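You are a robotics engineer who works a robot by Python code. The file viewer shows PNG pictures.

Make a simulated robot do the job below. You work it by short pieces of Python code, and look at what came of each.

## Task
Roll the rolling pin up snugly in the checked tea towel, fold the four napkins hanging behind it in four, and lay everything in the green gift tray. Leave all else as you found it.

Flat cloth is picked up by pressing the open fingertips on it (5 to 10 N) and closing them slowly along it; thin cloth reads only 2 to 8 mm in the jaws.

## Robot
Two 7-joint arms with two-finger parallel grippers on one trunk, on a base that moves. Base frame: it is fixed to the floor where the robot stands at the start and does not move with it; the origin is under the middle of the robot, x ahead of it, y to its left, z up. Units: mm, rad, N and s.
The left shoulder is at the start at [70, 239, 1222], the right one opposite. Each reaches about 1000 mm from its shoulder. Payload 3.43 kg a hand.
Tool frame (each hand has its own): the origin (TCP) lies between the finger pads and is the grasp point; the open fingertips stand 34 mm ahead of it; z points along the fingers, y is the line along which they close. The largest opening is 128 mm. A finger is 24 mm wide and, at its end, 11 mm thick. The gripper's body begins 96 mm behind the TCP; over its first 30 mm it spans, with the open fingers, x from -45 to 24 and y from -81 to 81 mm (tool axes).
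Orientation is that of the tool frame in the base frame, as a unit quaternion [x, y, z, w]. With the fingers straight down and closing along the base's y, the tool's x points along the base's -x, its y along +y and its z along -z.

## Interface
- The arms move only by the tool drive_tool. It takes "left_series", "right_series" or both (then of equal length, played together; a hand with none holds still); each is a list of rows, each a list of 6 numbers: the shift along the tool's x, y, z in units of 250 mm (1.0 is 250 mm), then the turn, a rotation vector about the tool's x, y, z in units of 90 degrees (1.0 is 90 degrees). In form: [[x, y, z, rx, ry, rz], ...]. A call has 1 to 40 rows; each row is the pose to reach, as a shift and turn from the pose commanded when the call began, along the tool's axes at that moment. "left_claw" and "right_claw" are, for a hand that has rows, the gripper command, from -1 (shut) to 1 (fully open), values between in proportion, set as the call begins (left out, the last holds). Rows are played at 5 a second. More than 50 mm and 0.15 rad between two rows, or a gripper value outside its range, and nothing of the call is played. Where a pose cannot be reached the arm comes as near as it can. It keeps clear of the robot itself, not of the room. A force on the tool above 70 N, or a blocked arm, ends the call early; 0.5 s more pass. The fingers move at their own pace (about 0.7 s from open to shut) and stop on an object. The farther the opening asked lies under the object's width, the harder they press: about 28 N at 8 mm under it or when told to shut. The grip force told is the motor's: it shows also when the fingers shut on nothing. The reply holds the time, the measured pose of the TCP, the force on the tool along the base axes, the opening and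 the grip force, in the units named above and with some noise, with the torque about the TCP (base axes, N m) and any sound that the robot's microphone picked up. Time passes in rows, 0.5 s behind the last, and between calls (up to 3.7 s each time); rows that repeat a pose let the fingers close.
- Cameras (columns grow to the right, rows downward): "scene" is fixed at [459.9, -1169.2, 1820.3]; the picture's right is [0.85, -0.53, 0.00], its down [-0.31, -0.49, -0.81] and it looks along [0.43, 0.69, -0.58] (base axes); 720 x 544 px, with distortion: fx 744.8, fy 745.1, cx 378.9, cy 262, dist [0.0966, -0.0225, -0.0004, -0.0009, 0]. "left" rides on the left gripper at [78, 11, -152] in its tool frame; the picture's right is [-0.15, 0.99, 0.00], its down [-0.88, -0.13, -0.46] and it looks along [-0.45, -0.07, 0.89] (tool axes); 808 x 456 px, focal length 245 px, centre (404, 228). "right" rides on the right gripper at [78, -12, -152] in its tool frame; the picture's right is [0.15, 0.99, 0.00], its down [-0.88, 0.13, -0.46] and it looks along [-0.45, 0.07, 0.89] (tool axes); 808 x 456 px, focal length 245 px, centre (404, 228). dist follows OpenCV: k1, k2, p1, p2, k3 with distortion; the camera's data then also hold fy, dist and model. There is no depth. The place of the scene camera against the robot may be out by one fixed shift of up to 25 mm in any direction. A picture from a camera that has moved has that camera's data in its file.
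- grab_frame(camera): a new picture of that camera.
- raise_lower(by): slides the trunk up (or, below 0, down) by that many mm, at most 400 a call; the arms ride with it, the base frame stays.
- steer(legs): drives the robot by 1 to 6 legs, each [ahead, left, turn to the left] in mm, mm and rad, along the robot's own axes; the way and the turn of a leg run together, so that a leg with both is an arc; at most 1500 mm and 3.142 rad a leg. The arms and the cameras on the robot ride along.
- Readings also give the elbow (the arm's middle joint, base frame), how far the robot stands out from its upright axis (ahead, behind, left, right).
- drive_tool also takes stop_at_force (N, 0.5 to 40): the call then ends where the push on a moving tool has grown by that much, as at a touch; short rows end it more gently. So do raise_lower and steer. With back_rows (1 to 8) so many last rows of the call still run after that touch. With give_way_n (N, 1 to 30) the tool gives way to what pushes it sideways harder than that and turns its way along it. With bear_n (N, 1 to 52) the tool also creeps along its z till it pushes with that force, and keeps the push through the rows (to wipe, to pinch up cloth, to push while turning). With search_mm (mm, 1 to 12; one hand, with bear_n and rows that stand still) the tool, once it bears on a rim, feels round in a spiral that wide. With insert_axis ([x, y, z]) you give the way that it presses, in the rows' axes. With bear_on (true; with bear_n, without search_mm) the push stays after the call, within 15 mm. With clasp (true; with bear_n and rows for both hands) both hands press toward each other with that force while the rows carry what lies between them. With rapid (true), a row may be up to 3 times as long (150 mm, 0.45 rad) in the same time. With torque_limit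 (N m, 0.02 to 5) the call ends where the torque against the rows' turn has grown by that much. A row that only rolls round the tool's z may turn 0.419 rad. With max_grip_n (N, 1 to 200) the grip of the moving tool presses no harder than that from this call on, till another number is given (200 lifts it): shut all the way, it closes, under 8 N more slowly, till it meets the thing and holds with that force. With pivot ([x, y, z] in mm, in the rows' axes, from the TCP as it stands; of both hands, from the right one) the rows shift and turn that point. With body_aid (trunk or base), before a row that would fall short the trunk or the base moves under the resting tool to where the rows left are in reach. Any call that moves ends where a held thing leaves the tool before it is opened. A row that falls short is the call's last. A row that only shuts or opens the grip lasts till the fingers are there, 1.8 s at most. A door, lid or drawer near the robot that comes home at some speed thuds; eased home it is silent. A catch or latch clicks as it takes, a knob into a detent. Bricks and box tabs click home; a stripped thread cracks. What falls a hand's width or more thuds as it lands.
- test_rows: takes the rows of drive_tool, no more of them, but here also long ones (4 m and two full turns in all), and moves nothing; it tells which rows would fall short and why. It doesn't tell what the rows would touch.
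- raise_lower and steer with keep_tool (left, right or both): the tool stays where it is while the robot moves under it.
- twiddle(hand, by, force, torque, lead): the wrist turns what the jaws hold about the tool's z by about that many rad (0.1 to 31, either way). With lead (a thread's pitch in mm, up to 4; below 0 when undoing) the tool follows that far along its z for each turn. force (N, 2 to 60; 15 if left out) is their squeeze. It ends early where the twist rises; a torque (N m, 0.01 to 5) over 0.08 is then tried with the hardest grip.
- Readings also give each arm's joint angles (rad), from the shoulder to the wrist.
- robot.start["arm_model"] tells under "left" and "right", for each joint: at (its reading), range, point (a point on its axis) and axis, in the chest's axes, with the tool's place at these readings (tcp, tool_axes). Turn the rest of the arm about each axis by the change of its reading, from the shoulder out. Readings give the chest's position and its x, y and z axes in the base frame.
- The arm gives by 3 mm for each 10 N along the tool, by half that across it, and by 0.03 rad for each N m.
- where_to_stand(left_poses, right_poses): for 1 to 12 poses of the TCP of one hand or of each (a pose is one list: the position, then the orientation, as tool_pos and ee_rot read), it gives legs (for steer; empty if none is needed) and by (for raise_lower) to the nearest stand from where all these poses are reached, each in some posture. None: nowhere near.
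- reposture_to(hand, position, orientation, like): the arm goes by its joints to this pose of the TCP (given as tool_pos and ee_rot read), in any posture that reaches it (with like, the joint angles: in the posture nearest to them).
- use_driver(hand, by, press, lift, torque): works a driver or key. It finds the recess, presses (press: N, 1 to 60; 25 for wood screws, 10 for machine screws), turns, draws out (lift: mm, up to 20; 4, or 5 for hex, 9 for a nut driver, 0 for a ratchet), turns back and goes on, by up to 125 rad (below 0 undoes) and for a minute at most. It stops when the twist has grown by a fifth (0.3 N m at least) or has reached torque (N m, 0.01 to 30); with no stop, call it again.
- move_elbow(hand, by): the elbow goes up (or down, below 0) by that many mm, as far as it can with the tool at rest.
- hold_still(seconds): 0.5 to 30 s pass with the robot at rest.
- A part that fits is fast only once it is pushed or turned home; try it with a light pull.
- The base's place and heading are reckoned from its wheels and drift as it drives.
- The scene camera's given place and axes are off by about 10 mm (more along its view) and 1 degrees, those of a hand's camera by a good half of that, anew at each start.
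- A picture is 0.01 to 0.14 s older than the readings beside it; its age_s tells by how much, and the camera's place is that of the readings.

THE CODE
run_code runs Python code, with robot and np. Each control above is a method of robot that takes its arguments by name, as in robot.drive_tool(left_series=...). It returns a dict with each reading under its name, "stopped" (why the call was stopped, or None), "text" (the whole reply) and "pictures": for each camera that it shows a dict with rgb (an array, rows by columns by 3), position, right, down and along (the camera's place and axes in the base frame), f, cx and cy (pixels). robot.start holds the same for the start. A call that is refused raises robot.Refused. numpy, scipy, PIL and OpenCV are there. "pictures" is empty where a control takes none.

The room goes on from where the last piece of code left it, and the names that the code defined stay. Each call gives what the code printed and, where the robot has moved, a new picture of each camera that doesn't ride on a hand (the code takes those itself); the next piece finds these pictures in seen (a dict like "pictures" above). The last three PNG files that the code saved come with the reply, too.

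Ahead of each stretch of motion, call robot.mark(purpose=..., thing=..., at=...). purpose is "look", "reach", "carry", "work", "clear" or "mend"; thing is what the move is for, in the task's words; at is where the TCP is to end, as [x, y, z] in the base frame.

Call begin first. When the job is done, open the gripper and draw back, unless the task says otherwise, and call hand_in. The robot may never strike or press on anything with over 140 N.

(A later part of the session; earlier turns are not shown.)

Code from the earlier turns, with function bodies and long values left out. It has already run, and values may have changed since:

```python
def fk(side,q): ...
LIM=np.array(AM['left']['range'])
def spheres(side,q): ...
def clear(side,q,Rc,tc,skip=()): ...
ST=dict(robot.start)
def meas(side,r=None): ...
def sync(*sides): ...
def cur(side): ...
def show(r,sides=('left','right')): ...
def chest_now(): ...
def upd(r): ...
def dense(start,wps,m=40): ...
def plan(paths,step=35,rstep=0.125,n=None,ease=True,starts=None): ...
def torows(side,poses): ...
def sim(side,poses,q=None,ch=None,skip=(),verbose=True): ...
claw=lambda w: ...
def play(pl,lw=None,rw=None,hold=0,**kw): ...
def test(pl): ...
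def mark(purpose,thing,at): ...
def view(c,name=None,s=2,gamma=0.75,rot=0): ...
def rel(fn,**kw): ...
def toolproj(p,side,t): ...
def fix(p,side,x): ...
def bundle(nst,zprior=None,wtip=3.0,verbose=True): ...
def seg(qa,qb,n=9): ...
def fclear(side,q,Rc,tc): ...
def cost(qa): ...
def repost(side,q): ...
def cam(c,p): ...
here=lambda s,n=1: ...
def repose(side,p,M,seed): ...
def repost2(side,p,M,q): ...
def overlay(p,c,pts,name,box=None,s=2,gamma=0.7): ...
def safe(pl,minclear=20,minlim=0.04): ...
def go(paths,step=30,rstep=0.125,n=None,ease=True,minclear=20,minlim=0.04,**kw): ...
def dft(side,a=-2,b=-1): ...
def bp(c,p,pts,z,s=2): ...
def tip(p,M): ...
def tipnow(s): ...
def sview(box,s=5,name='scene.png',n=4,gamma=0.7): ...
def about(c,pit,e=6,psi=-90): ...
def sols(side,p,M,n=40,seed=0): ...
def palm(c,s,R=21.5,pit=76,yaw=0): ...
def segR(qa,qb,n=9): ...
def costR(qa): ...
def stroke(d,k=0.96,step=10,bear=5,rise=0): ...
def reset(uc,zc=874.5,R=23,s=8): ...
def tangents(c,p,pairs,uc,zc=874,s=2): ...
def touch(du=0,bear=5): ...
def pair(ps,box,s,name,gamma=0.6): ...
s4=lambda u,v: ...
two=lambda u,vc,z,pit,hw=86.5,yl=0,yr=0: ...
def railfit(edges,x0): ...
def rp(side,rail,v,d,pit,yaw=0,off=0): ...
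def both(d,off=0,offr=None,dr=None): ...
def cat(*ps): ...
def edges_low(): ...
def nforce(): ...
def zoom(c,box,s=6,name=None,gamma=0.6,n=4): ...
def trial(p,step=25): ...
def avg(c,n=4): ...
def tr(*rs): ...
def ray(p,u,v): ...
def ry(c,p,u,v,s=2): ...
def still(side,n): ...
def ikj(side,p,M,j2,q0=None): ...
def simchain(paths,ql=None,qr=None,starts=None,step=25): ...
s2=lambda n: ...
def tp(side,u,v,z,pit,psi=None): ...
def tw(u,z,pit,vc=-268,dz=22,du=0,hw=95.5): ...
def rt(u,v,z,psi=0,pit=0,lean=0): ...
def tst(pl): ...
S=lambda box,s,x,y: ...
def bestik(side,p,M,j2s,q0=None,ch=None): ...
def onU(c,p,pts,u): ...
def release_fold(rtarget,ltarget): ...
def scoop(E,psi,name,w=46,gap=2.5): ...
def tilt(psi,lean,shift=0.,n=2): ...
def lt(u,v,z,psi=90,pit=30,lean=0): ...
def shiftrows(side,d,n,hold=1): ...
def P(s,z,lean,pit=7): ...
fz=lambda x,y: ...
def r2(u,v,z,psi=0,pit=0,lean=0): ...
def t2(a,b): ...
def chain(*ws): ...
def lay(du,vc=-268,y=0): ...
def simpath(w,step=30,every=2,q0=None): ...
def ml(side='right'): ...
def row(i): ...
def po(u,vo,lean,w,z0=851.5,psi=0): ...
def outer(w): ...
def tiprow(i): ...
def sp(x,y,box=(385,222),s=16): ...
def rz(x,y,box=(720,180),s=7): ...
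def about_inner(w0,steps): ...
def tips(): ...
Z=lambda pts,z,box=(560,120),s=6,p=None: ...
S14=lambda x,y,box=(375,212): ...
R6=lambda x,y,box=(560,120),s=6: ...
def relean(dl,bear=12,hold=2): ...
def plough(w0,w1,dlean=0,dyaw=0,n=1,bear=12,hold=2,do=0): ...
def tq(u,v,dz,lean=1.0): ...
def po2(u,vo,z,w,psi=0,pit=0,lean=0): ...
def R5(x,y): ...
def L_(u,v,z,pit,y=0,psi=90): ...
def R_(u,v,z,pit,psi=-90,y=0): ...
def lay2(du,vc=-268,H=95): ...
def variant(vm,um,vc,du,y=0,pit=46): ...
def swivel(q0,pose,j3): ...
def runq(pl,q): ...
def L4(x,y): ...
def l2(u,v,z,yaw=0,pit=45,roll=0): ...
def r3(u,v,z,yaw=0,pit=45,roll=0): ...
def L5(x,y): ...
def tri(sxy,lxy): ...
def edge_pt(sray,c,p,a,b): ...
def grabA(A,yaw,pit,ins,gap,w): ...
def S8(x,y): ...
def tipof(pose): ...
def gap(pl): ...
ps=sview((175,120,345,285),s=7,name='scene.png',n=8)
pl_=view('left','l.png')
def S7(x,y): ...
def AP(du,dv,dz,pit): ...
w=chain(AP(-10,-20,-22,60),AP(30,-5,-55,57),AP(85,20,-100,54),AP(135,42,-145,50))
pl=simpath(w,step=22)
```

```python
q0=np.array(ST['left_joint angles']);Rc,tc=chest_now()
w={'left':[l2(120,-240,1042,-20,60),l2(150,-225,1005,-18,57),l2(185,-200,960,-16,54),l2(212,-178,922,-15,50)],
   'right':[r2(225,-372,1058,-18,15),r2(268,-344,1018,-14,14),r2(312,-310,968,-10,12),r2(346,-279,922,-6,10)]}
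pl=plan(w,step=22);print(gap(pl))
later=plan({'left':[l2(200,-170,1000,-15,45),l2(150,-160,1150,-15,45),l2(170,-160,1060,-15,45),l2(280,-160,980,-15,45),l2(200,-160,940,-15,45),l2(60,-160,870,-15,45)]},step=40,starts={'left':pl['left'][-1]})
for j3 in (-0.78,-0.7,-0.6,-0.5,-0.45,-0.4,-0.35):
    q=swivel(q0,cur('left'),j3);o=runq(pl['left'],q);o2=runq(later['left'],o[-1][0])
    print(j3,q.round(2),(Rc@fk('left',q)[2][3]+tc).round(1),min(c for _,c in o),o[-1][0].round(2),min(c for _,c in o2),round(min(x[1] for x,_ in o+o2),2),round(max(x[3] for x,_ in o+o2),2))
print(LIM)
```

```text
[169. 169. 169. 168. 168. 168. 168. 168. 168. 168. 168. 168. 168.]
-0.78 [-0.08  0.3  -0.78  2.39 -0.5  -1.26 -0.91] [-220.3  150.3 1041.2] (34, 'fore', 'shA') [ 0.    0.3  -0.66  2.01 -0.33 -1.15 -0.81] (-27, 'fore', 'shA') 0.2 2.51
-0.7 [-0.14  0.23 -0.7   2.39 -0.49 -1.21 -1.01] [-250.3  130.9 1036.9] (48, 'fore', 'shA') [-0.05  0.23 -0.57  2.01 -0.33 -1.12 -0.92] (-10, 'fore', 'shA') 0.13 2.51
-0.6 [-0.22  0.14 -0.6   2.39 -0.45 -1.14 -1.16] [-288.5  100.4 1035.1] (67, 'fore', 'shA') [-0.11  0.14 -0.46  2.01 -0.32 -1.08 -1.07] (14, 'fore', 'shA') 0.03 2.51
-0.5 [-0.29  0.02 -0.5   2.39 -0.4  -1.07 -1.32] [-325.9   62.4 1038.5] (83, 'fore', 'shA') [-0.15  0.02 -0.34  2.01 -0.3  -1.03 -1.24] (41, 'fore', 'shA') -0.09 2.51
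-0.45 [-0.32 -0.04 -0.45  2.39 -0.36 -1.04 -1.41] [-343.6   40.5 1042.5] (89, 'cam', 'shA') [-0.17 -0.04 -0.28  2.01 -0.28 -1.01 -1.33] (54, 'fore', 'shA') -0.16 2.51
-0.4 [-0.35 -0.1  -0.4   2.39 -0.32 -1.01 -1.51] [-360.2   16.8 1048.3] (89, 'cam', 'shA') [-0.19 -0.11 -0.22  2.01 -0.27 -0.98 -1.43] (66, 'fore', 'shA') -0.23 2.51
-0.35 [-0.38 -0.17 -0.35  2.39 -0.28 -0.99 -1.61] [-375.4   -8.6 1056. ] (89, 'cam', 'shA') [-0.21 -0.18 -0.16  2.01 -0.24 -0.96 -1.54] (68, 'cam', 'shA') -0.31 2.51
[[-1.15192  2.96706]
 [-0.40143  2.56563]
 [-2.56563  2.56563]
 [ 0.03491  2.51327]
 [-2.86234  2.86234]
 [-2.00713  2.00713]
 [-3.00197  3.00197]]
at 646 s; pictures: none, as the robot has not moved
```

```python
go(w,step=20,minclear=20)
ps=sview((175,160,345,300),s=7,name='scene.png',n=8)
pl_=view('left','l.png');pR=view('right','r.png')
```

```text
sim left 14 q [-0.    0.3  -0.65  2.01 -0.33 -1.15 -0.82] elb [-186.  144. 1042.] err 0.0 lim 0.14 (35, 'fore', 'shA')
 sim right 14 q [ 1.06 -0.   -1.39  0.95  0.92 -1.3  -2.28] elb [  33. -472. 1255.] err 0.0 lim 0.28 (180, 'body', 'table')
t 649.5 stopped: None {}
  left p [ 188.2 -172.6  942.1] z [ 0.74 -0.2  -0.64] F [-1.1  0.  -1.3] w 10.2 g 15.1 elb [-188.  144. 1042.] q [-0.01  0.3  -0.65  2.02 -0.34 -1.14 -0.82] (36, 'fore', 'shA')
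  right p [ 339.9 -276.9  955.5] z [ 0.17 -0.02 -0.98] F [-0.5 -1.4  0.4] w 2.2 g 8.1 elb [  33. -479. 1253.] q [ 1.06  0.01 -1.39  1.    0.92 -1.31 -2.26] (79, 'cam', 'napk')
at 650 s; pictures: scene, scene.png, l.png, r.png
```

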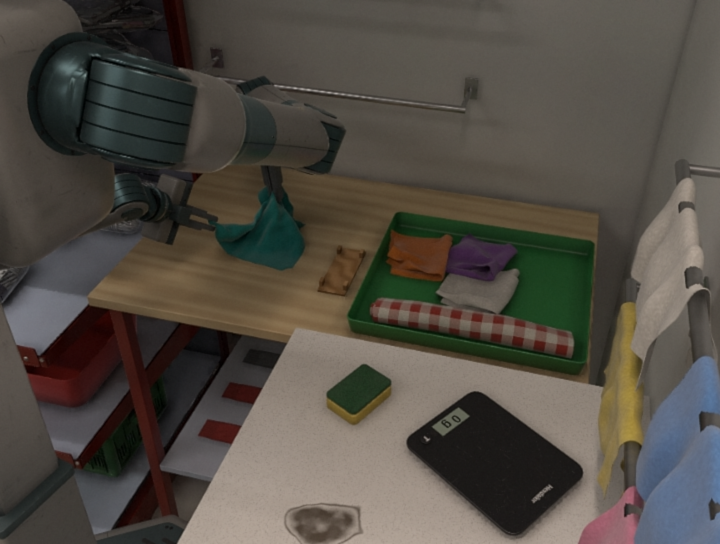

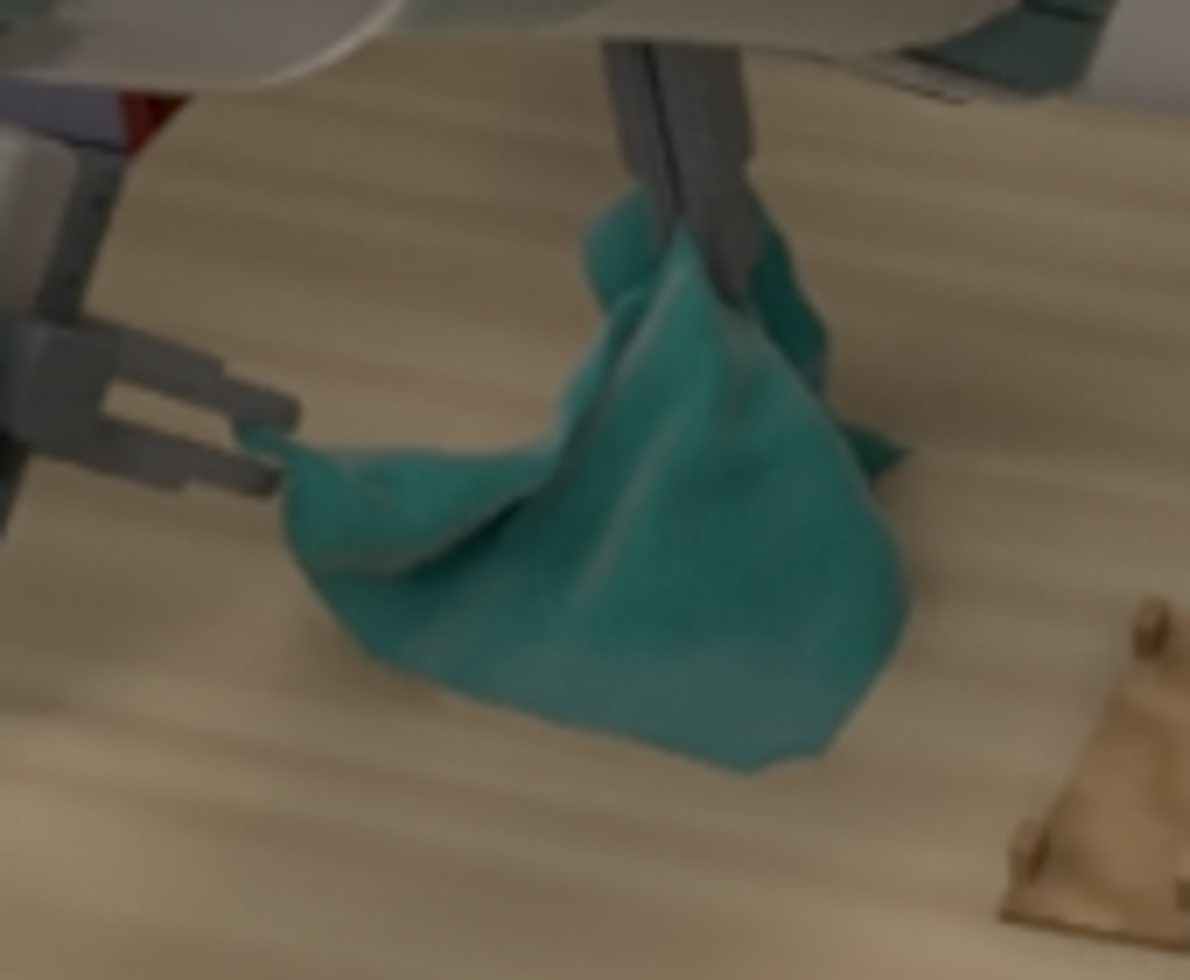

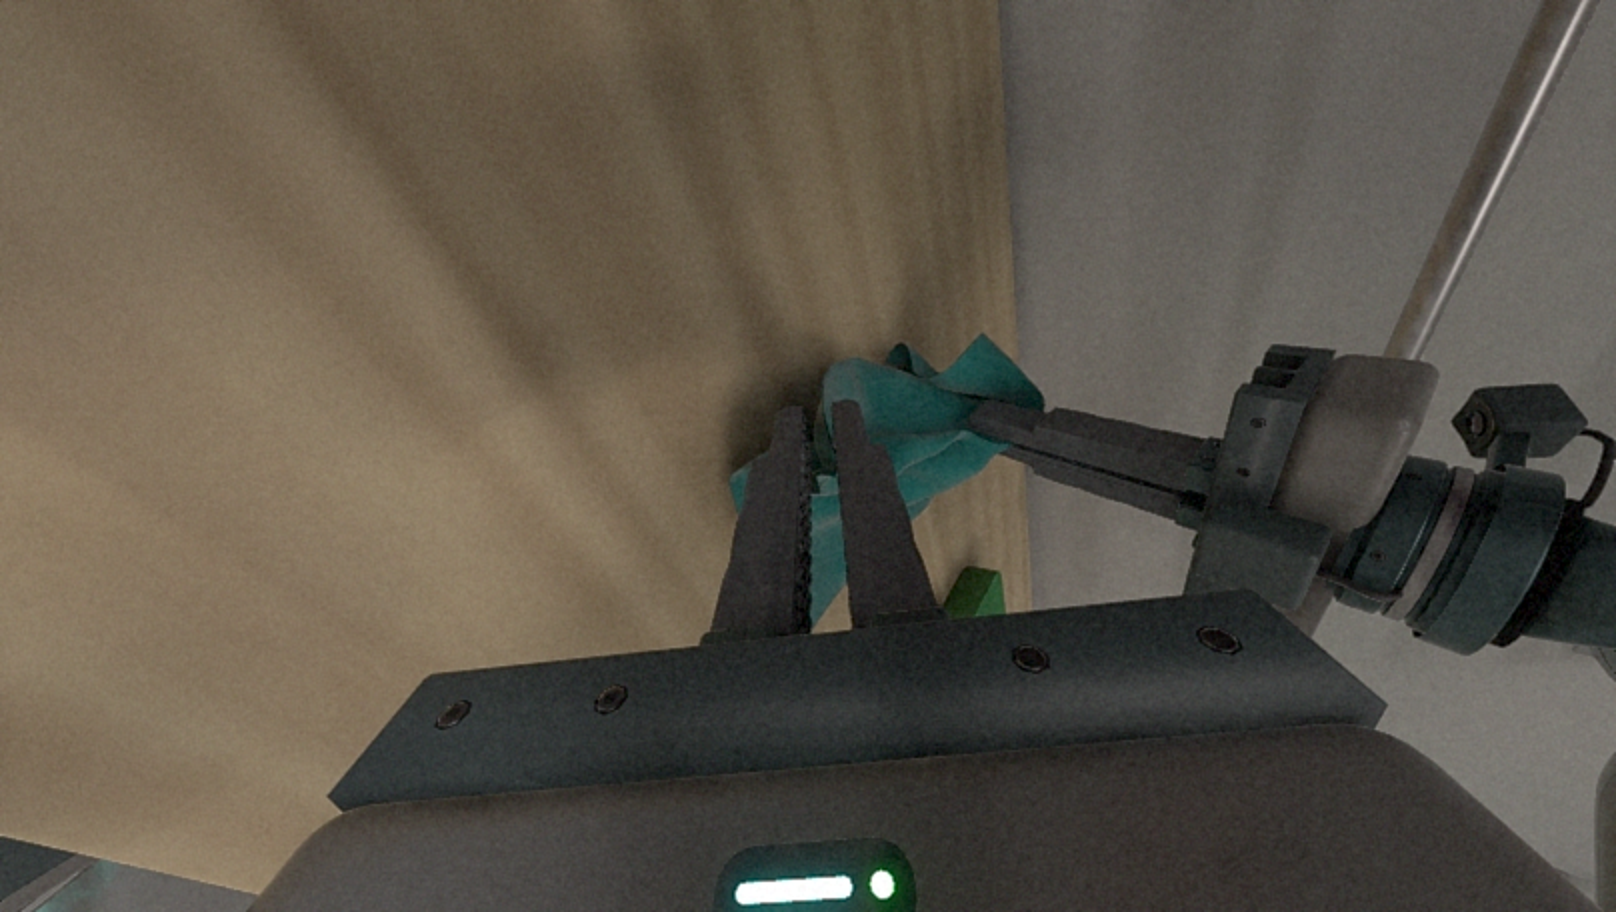

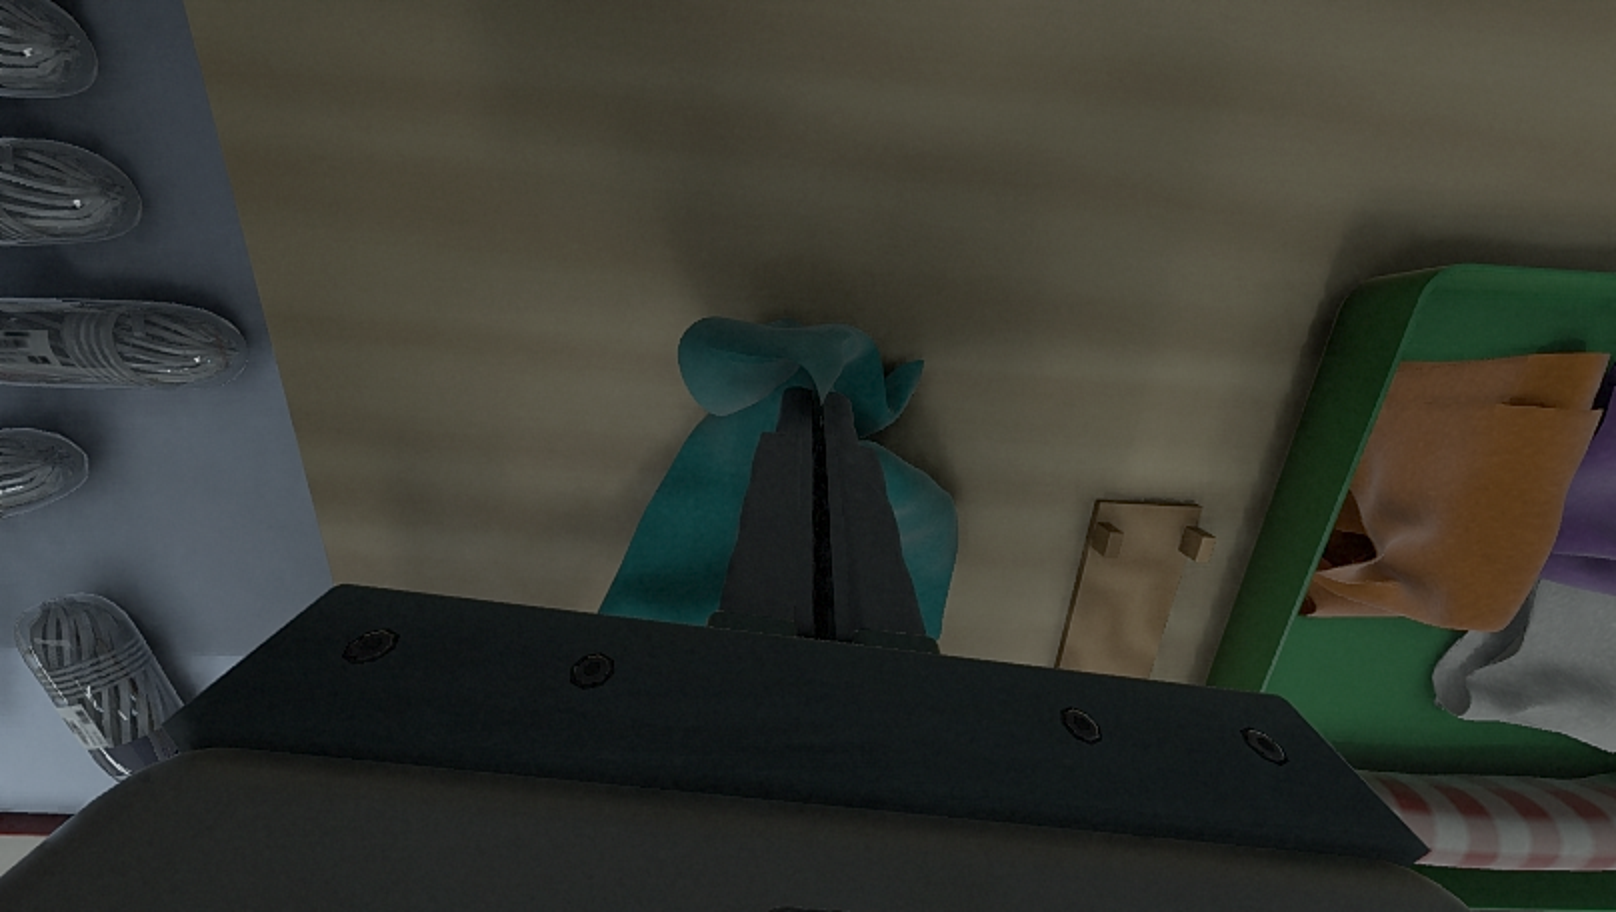

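```python
def S7(x,y): return sp(x,y,(175,160),7)
pts=bp('scene',ps,[S7(750,770),S7(822,752),S7(600,728),S7(400,662),S7(870,680)],853,s=1);print(pts)
Bm=(pts[0]+pts[1])/2
go({'right':[r2(365,-272,888,-6,10)]},step=14)
play(still('right',1),rw=30,max_grip_n=200)
w={'right':[r2(362,-275,945,-10,10),r2(290,-330,965,-35,6),r2(Bm[0]+14,Bm[1]+10,905,-55,0)]}
go(w,step=28,rw=44)
ps=sview((175,160,345,300),s=7,name='scene.png',n=8)
pR=view('right','r.png')
```

```text
[[ 178.8 -348.1  853. ]
 [ 193.4 -366.2  853. ]
 [ 186.9 -295.4  853. ]
 [ 202.9 -221.4  853. ]
 [ 233.3 -367.4  853. ]]
 sim right 4 q [ 1.05 -0.11 -1.39  0.7   0.93 -1.19 -2.4 ] elb [  36. -425. 1252.] err 0.0 lim 0.29 (146, 'body', 'table')
t 651.0 stopped: None {}
  right p [ 359.1 -269.9  921.4] z [ 0.17 -0.02 -0.98] F [-0.2 -1.1  0.8] w 2.2 g 8.4 elb [  35. -434. 1250.] q [ 1.04 -0.09 -1.39  0.75  0.92 -1.2  -2.37] (58, 'cam', 'napk')
t 656.8 stopped: None {}
  right p [ 359.7 -270.3  921.5] z [ 0.17 -0.01 -0.98] F [ 0.2 -0.6  0.5] w 30.2 g 0.0 elb [  36. -433. 1250.] q [ 1.04 -0.1  -1.39  0.74  0.92 -1.2  -2.38] (58, 'cam', 'napk')
 sim right 11 q [ 0.86  0.28 -1.24  1.47  0.89 -1.58 -1.34] elb [ -44. -580. 1193.] err 0.0 lim 0.31 (159, 'body', 'table')
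t 659.4 stopped: None {}
  right p [ 199.8 -346.9  939.3] z [ 0.01 -0.   -1.  ] F [ 0.1 -0.9  1.4] w 44.2 g 0.1 elb [ -46. -582. 1189.] q [ 0.85  0.28 -1.23  1.49  0.87 -1.6  -1.34] (170, 'body', 'table')
at 659 s; pictures: scene, scene.png, r.png
```

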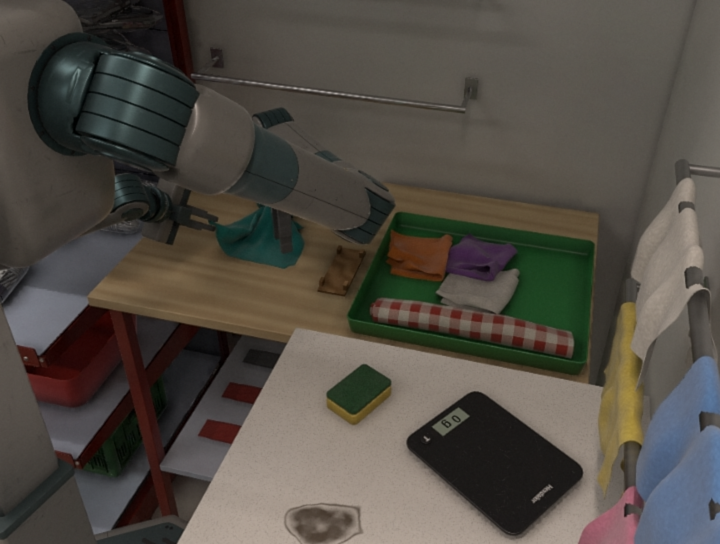

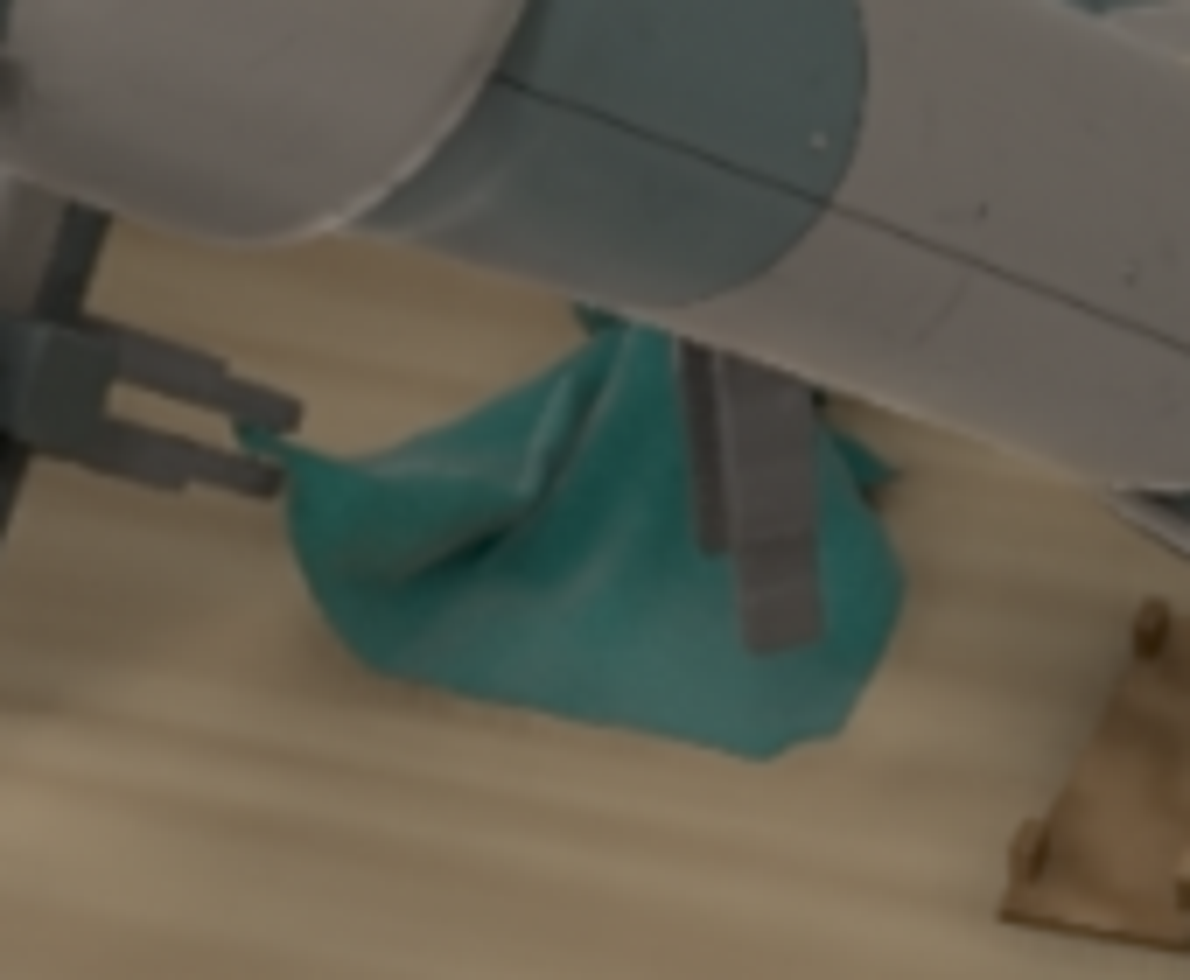

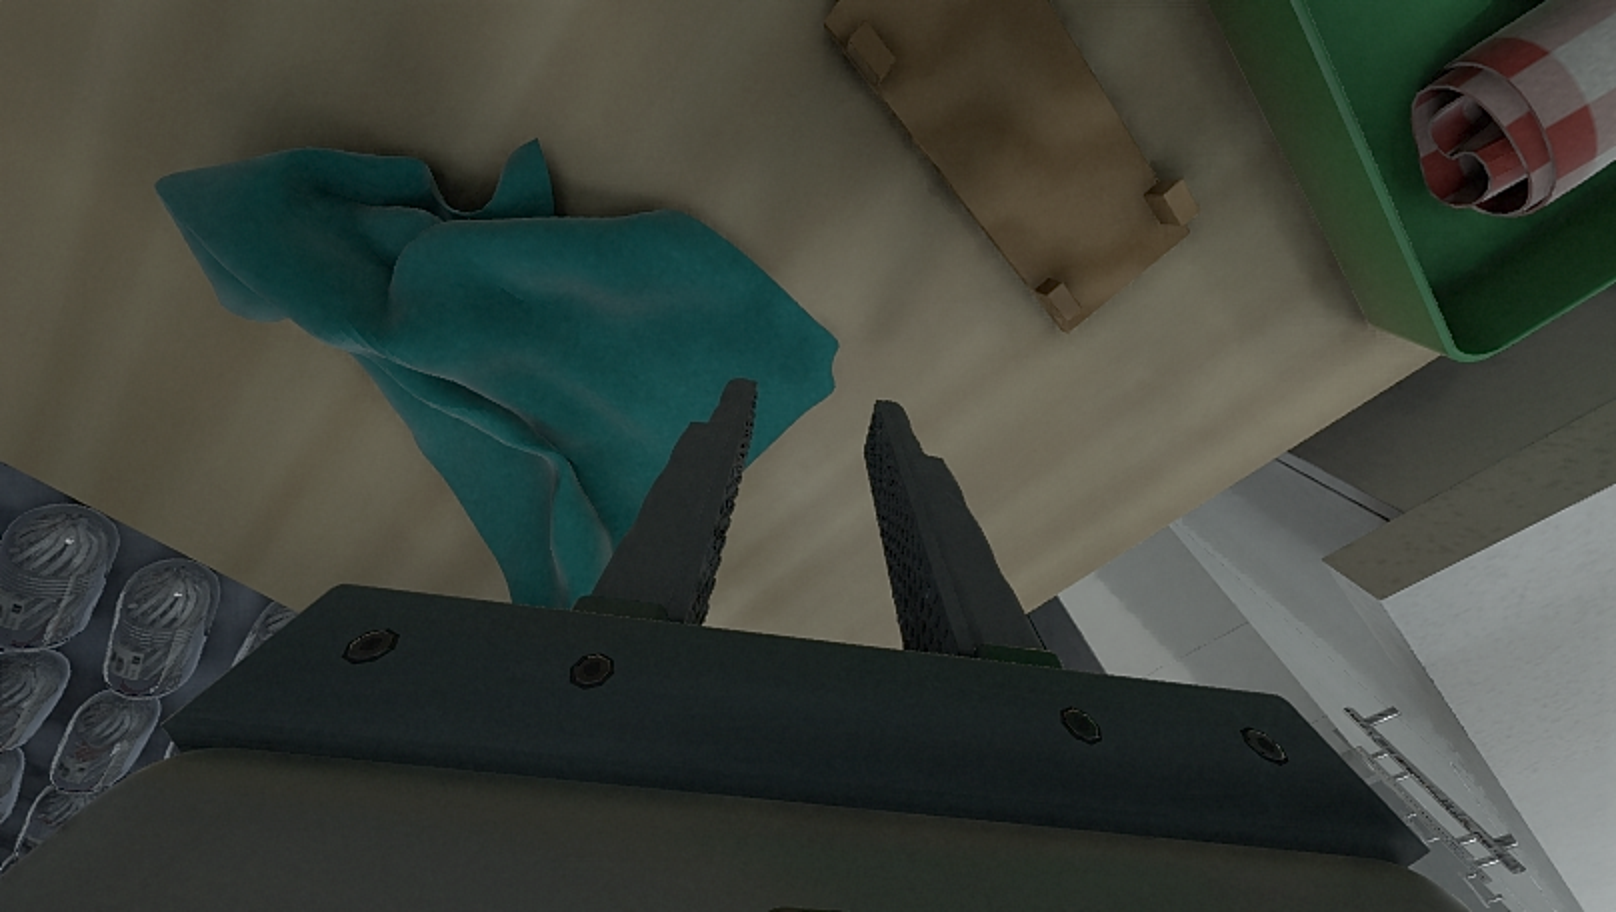

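```python
pts=bp('right',pR,[(838,345),(833,390),(745,470),(690,218)],853);print(pts)
nose=(pts[0]+pts[1])/2
d1=(pts[2]-pts[1]);d1/=np.linalg.norm(d1);d2=pts[3]-pts[0];d2/=np.linalg.norm(d2);bis=(d1+d2)/np.linalg.norm(d1+d2)
az=np.degrees(np.arctan2(bis[1],bis[0]));print(nose,bis,az)
psi=az-90
c=nose+bis*10
go({'right':[r2(c[0],c[1],858,psi,0,0)]},step=14,rw=40,minclear=0)
play(still('right',3),bear_n=9);dft('right');row(-1)
pz=zoom('right',(600,240,1040,600),s=5,name='rz.png',gamma=0.7)
```

```text
[[ 203.1 -366.6  853. ]
 [ 188.9 -349.3  853. ]
 [ 190.7 -285.1  853. ]
 [ 286.5 -360.8  853. ]]
[ 196.   -357.95  853.  ] [0.69231831 0.72159223 0.        ] 46.186095216792474
 sim right 5 q [ 0.84  0.26 -1.28  1.35  0.87 -1.47 -1.58] elb [ -48. -570. 1183.] err 0.0 lim 0.43 (120, 'body', 'table')
t 660.8 stopped: None {}
  right p [ 202.5 -350.8  892.5] z [ 0.01 -0.   -1.  ] F [-0.1 -0.4  1.7] w 40.2 g 0.1 elb [ -50. -575. 1182.] q [ 0.83  0.27 -1.29  1.38  0.86 -1.48 -1.57] (123, 'body', 'table')
t 661.8 stopped: None {}
  right p [ 202.5 -350.6  887.3] z [ 0.01 -0.   -1.  ] F [-0.3 -0.2  1.3] w 40.2 g 0.1 elb [ -50. -573. 1180.] q [ 0.83  0.27 -1.29  1.37  0.86 -1.47 -1.57] (118, 'body', 'table')
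right dF [-0.2  0.2 -0.4] dT [-0.02  -0.036  0.   ] centre of pressure u,v -109.4 66.4
-1 0 [ 202.5 -350.6  887.3] lean -0.07 pit 0.41 psi -44.0 F [-0.3 -0.2  1.3] T [ 0.039 -0.076  0.03 ] w 40.2 g 0.1
at 662 s; pictures: scene, rz.png
```

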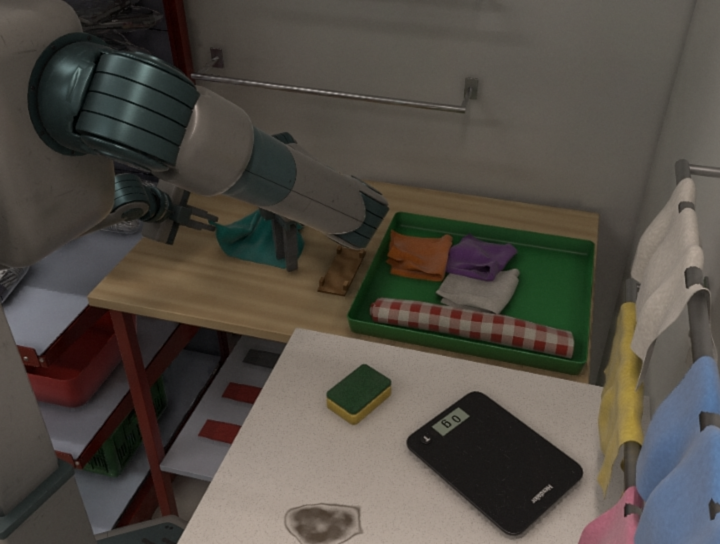

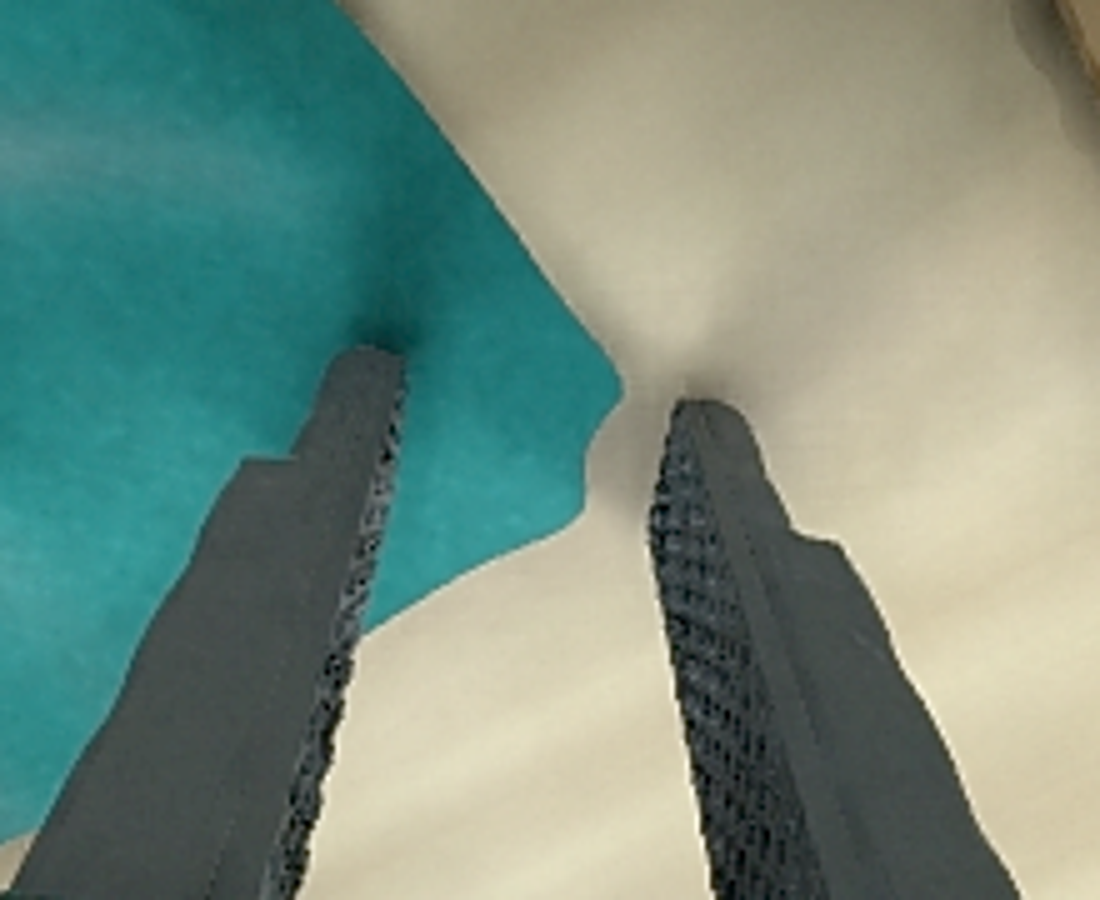

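```python
play(still('right',2),bear_n=9);dft('right');row(-1)
if (np.array(ST['right_contact_force'])[2]>5):
    play(still('right',5),rw=0,bear_n=8,max_grip_n=16);row(-1)
pz=zoom('right',(600,240,1040,600),s=5,name='rz.png',gamma=0.7)
```

```text
t 662.4 stopped: None {}
  right p [ 202.8 -350.8  885.1] z [ 0.01 -0.   -1.  ] F [-0.3 -1.1  3.5] w 40.1 g 0.0 elb [ -51. -572. 1179.] q [ 0.83  0.26 -1.29  1.36  0.86 -1.46 -1.58] (115, 'body', 'table')
right dF [ 0.  -0.8  2.2] dT [ 0.117  0.083 -0.01 ] centre of pressure u,v -38.2 66.2
-1 0 [ 202.8 -350.8  885.1] lean -0.07 pit 0.41 psi -44.0 F [-0.3 -1.1  3.5] T [0.155 0.007 0.02 ] w 40.1 g 0.0
at 662 s; pictures: scene, rz.png
```

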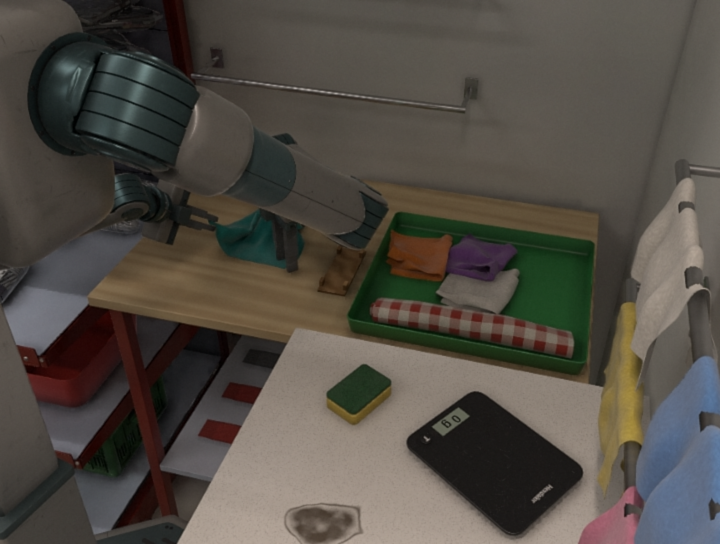

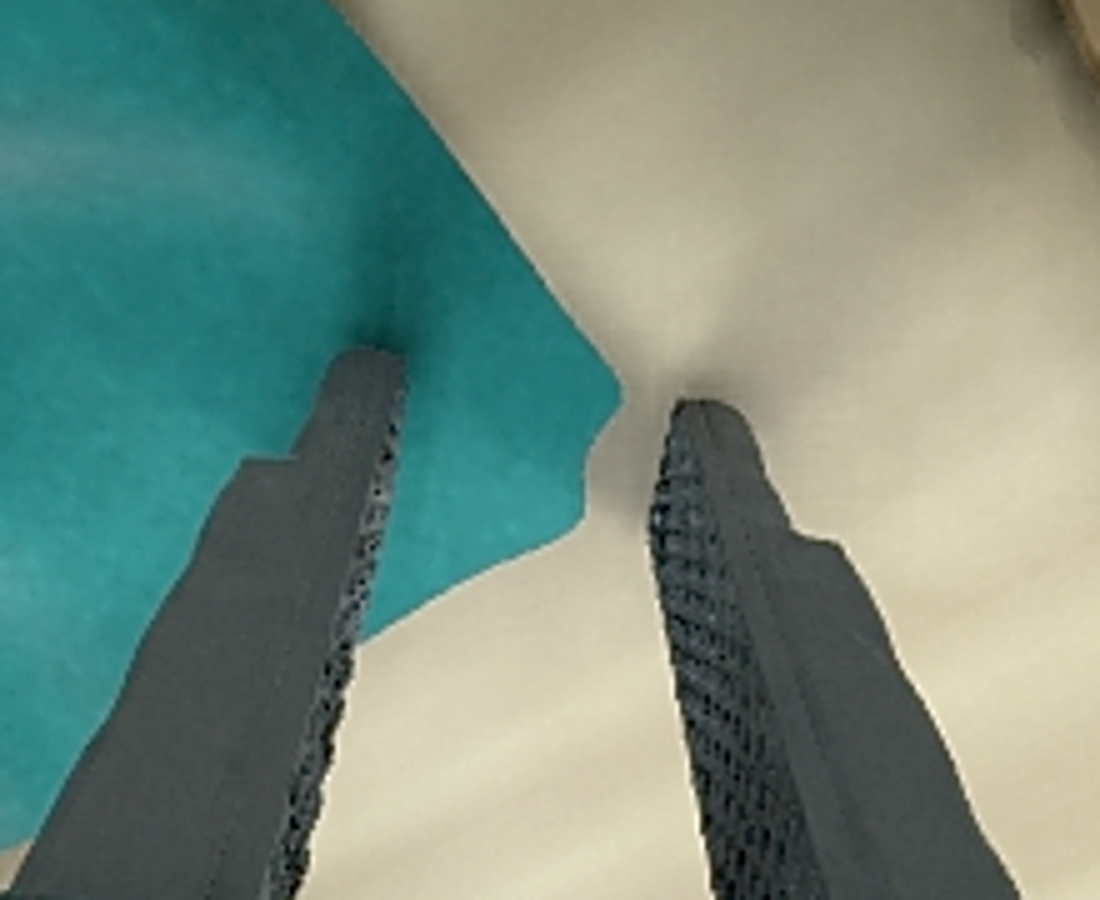

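```python
play(still('right',2),bear_n=9);row(-1)
play(still('right',5),rw=0,bear_n=8,max_grip_n=16);row(-1)
pz=zoom('right',(600,240,1040,600),s=5,name='rz.png',gamma=0.7)
ps=sview((215,200,335,290),s=10,name='scene.png',n=8)
```

```text
t 662.9 stopped: None {}
  right p [ 202.8 -350.9  885. ] z [ 0.01  0.   -1.  ] F [-1.2 -1.2  7.6] w 40.0 g 0.0 elb [ -51. -572. 1179.] q [ 0.83  0.26 -1.29  1.36  0.86 -1.46 -1.58] (116, 'body', 'table')
-1 0 [ 202.8 -350.9  885. ] lean 0.02 pit 0.49 psi -44.0 F [-1.2 -1.2  7.6] T [ 0.222 -0.054  0.05 ] w 40.0 g 0.0
t 665.7 stopped: None {}
  right p [ 203.5 -350.   885.1] z [ 0.01  0.   -1.  ] F [ 0.3 -1.   9. ] w 2.2 g 17.4 elb [ -50. -571. 1179.] q [ 0.83  0.26 -1.29  1.36  0.86 -1.46 -1.58] (115, 'body', 'table')
-1 0 [ 203.5 -350.   885.1] lean 0.26 pit 0.4 psi -43.0 F [ 0.3 -1.   9. ] T [ 0.319 -0.022  0.01 ] w 2.2 g 17.4
at 666 s; pictures: scene, rz.png, scene.png
```

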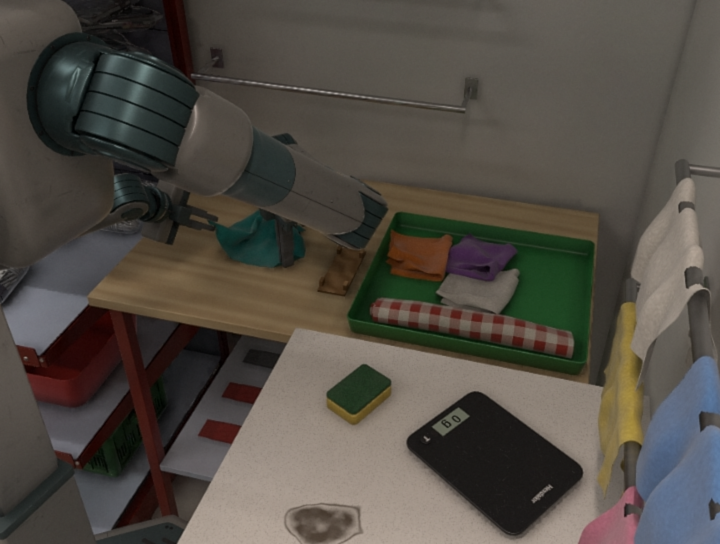

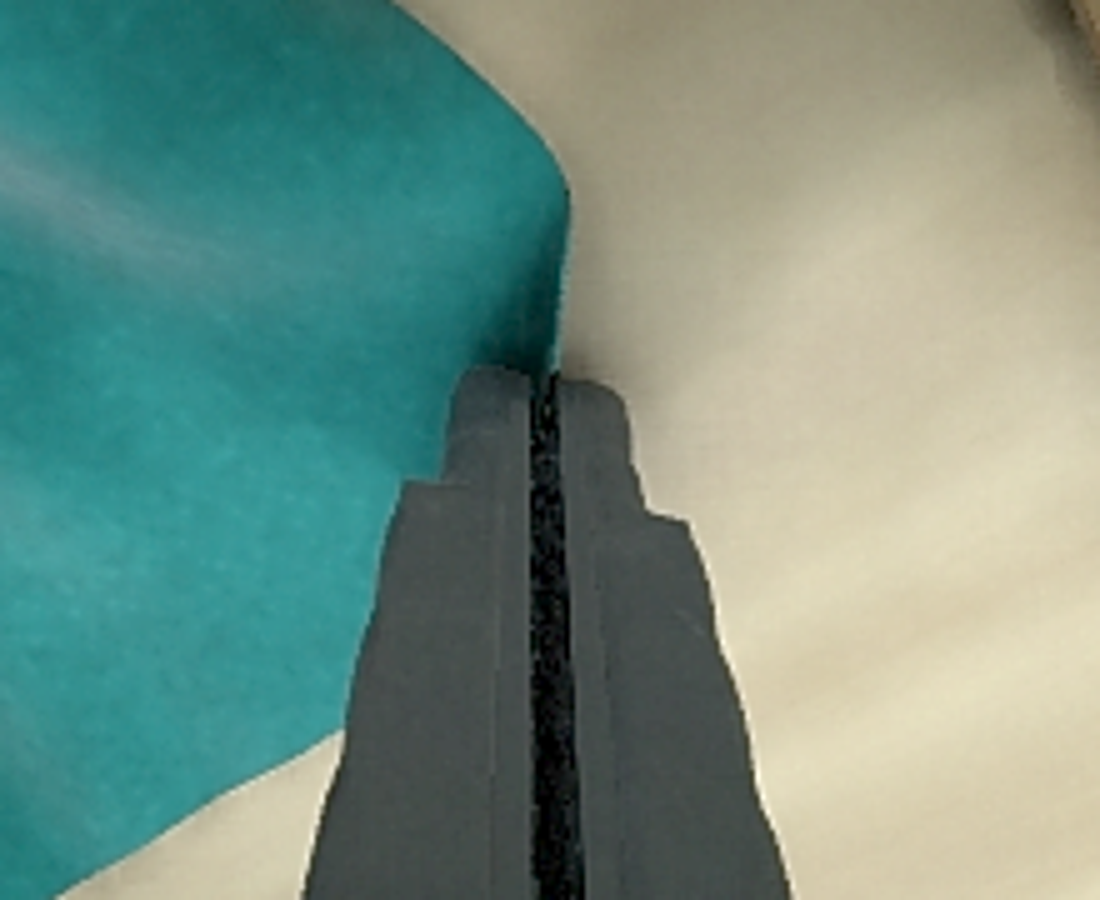

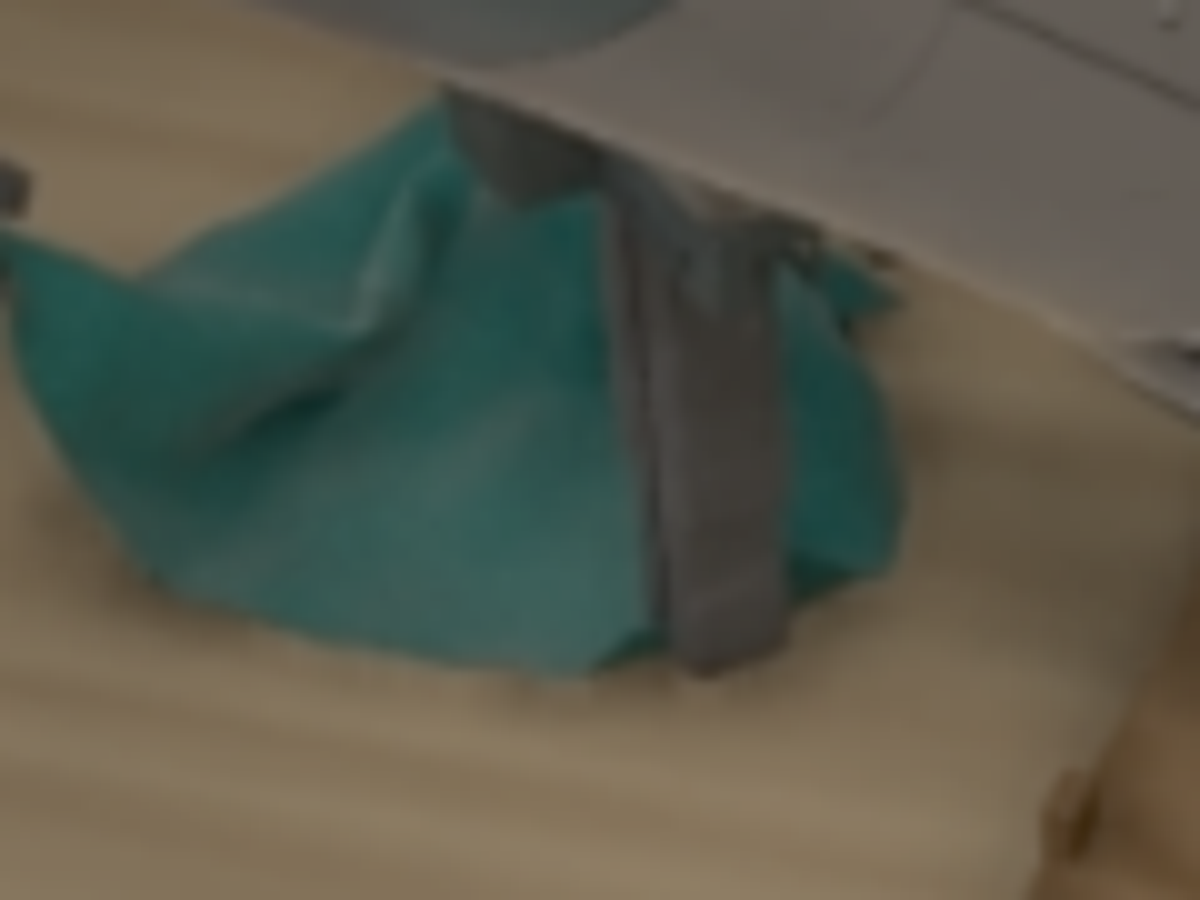

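```python
sync('right')
def T2(u,vc,z,pit,hw=102,y=10): return {'left':[l2(u,vc+hw,z,-y,pit)],'right':[r3(u,vc-hw,z,y,pit)]}
w=chain({'left':[l2(205,-190,945,-14,50)],'right':[r2(200,-365,900,-52,10,12)]},T2(200,-295,1010,45,98,14),T2(215,-300,1135,48))
pl=plan(w,step=25);print(gap(pl));safe(pl,15)
q1=runq(pl['left'],np.array(ST['left_joint angles']))[-1][0]
fold=chain(T2(190,-290,1110,46),T2(250,-280,1050,46),T2(335,-280,985,45),T2(290,-280,940,45),T2(230,-280,895,45),T2(185,-280,868,45))
pf=plan(fold,step=25,starts={s:pl[s][-1] for s in pl})
for j3 in (q1[2],-0.6,-0.55,-0.5,-0.45,-0.4,-0.35,-0.3):
    q=swivel(q1,pl['left'][-1],j3);o=runq(pf['left'],q)
    print(round(j3,2),q.round(2),(Rc@fk('left',q)[2][3]+tc).round(1),min(c for _,c in o),o[-1][0].round(2),round(min(x[1] for x,_ in o),2),round(max(x[3] for x,_ in o),2))
```

```text
[185. 182. 181. 182. 184. 187. 190. 194. 197. 198. 200. 202. 203. 204.]
 sim left 14 q [ 0.3   0.09 -0.62  2.37 -0.28 -1.89 -1.03] elb [ -79.   33. 1058.] err 0.0 lim 0.11 (17, 'up', 'shA')
 sim right 14 q [ 0.68  0.63 -0.93  2.28  0.4  -1.43 -0.77] elb [-156. -698. 1189.] err 0.0 lim 0.23 (120, 'body', 'table')
-0.62 [ 0.3   0.09 -0.62  2.37 -0.28 -1.89 -1.03] [ -79.2   32.5 1057.5] (-23, 'fore', 'shA') [-0.07  0.2  -0.61  1.91 -0.4  -1.15 -0.8 ] 0.1 2.4
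-0.6 [ 0.29  0.07 -0.6   2.37 -0.29 -1.88 -1.07] [ -86.6   25.3 1055. ] (-17, 'fore', 'shA') [-0.08  0.18 -0.59  1.91 -0.4  -1.14 -0.83] 0.08 2.4
-0.55 [ 0.25  0.02 -0.55  2.37 -0.33 -1.86 -1.15] [-105.3    6.2 1050.1] (-1, 'fore', 'shA') [-0.12  0.12 -0.52  1.91 -0.41 -1.1  -0.91] 0.02 2.4
-0.5 [ 0.22 -0.04 -0.5   2.37 -0.36 -1.83 -1.23] [-124.3  -14.6 1047.2] (16, 'fore', 'shA') [-0.15  0.07 -0.45  1.91 -0.41 -1.07 -1.  ] -0.04 2.4
-0.45 [ 0.18 -0.11 -0.45  2.37 -0.4  -1.8  -1.32] [-143.5  -37.  1046.5] (33, 'fore', 'shA') [-0.18  0.   -0.39  1.91 -0.41 -1.04 -1.08] -0.1 2.4
-0.4 [ 0.15 -0.18 -0.4   2.37 -0.43 -1.76 -1.4 ] [-162.4  -60.9 1048.3] (51, 'fore', 'shA') [-0.2  -0.06 -0.32  1.91 -0.4  -1.   -1.18] -0.17 2.4
-0.35 [ 0.12 -0.25 -0.35  2.37 -0.46 -1.72 -1.49] [-180.8  -86.1 1052.9] (70, 'fore', 'shA') [-0.22 -0.13 -0.25  1.91 -0.39 -0.97 -1.28] -0.25 2.4
-0.3 [ 0.1  -0.33 -0.3   2.37 -0.48 -1.68 -1.58] [-198.3 -112.2 1060.5] (87, 'fore', 'shA') [-0.24 -0.2  -0.19  1.91 -0.38 -0.94 -1.38] -0.32 2.4
at 666 s; pictures: scene
```

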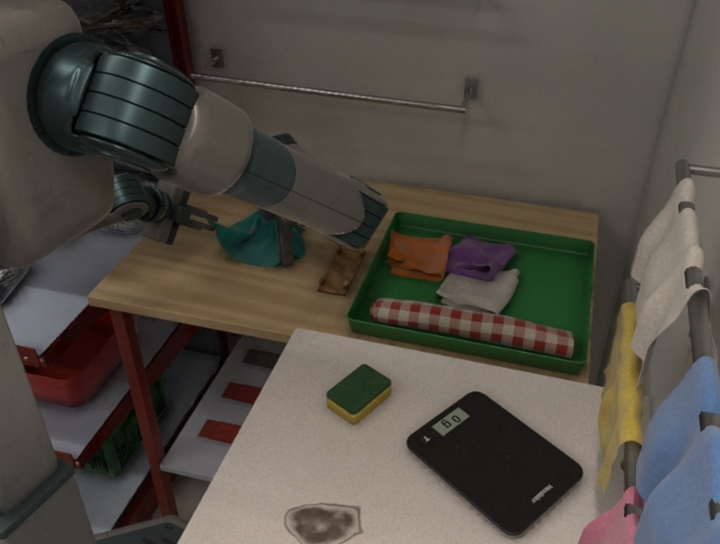

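```python
w=chain({'left':[l2(205,-190,945,-14,50)],'right':[r2(200,-365,900,-52,10,12)]},T2(197,-295,1010,45,98,14),T2(207,-300,1135,48))
go(w,step=24,minclear=15)
if ST['left_width']>1 and ST['right_width']>1:
    r=upd(robot.move_elbow(hand='left',by=-10));show(r,['left','right'])
ps=sview((155,120,345,300),s=6,name='scene.png',n=8)
pl_=view('left','l.png');pR=view('right','r.png')
```

```text
sim left 15 q [ 0.29  0.09 -0.63  2.39 -0.29 -1.9  -1.04] elb [ -85.   31. 1056.] err 0.0 lim 0.1 (22, 'up', 'shA')
 sim right 15 q [ 0.67  0.63 -0.93  2.31  0.39 -1.44 -0.76] elb [-160. -700. 1188.] err 0.0 lim 0.21 (120, 'body', 'table')
t 670.1 stopped: None {}
  left p [ 182.7 -194.2 1156.3] z [ 0.73 -0.13 -0.67] F [-1.   0.1 -1.2] w 10.2 g 15.0 elb [ -86.   32. 1055.] q [ 0.29  0.09 -0.64  2.4  -0.3  -1.91 -1.03] (24, 'up', 'shA')
  right p [ 182.7 -405.2 1153.7] z [ 0.73  0.13 -0.67] F [ 0.1 -2.   0.3] w 2.2 g 17.0 elb [-159. -698. 1185.] q [ 0.67  0.63 -0.94  2.32  0.38 -1.46 -0.76] (139, 'up', 'rwall')
t 671.0 stopped: None {}
  left p [ 181.9 -195.2 1156.8] z [ 0.73 -0.13 -0.67] F [-0.9  0.  -1.5] w 10.2 g 14.8 elb [-114.    6. 1047.] q [ 0.23  0.01 -0.56  2.4  -0.35 -1.87 -1.15] (59, 'up', 'shA')
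  right p [ 182.5 -406.  1154. ] z [ 0.73  0.13 -0.67] F [-0.1 -1.6  0.4] w 2.2 g 16.8 elb [-158. -699. 1186.] q [ 0.67  0.63 -0.94  2.31  0.38 -1.46 -0.76] (138, 'up', 'rwall')
at 672 s; pictures: scene, scene.png, l.png, r.png
```

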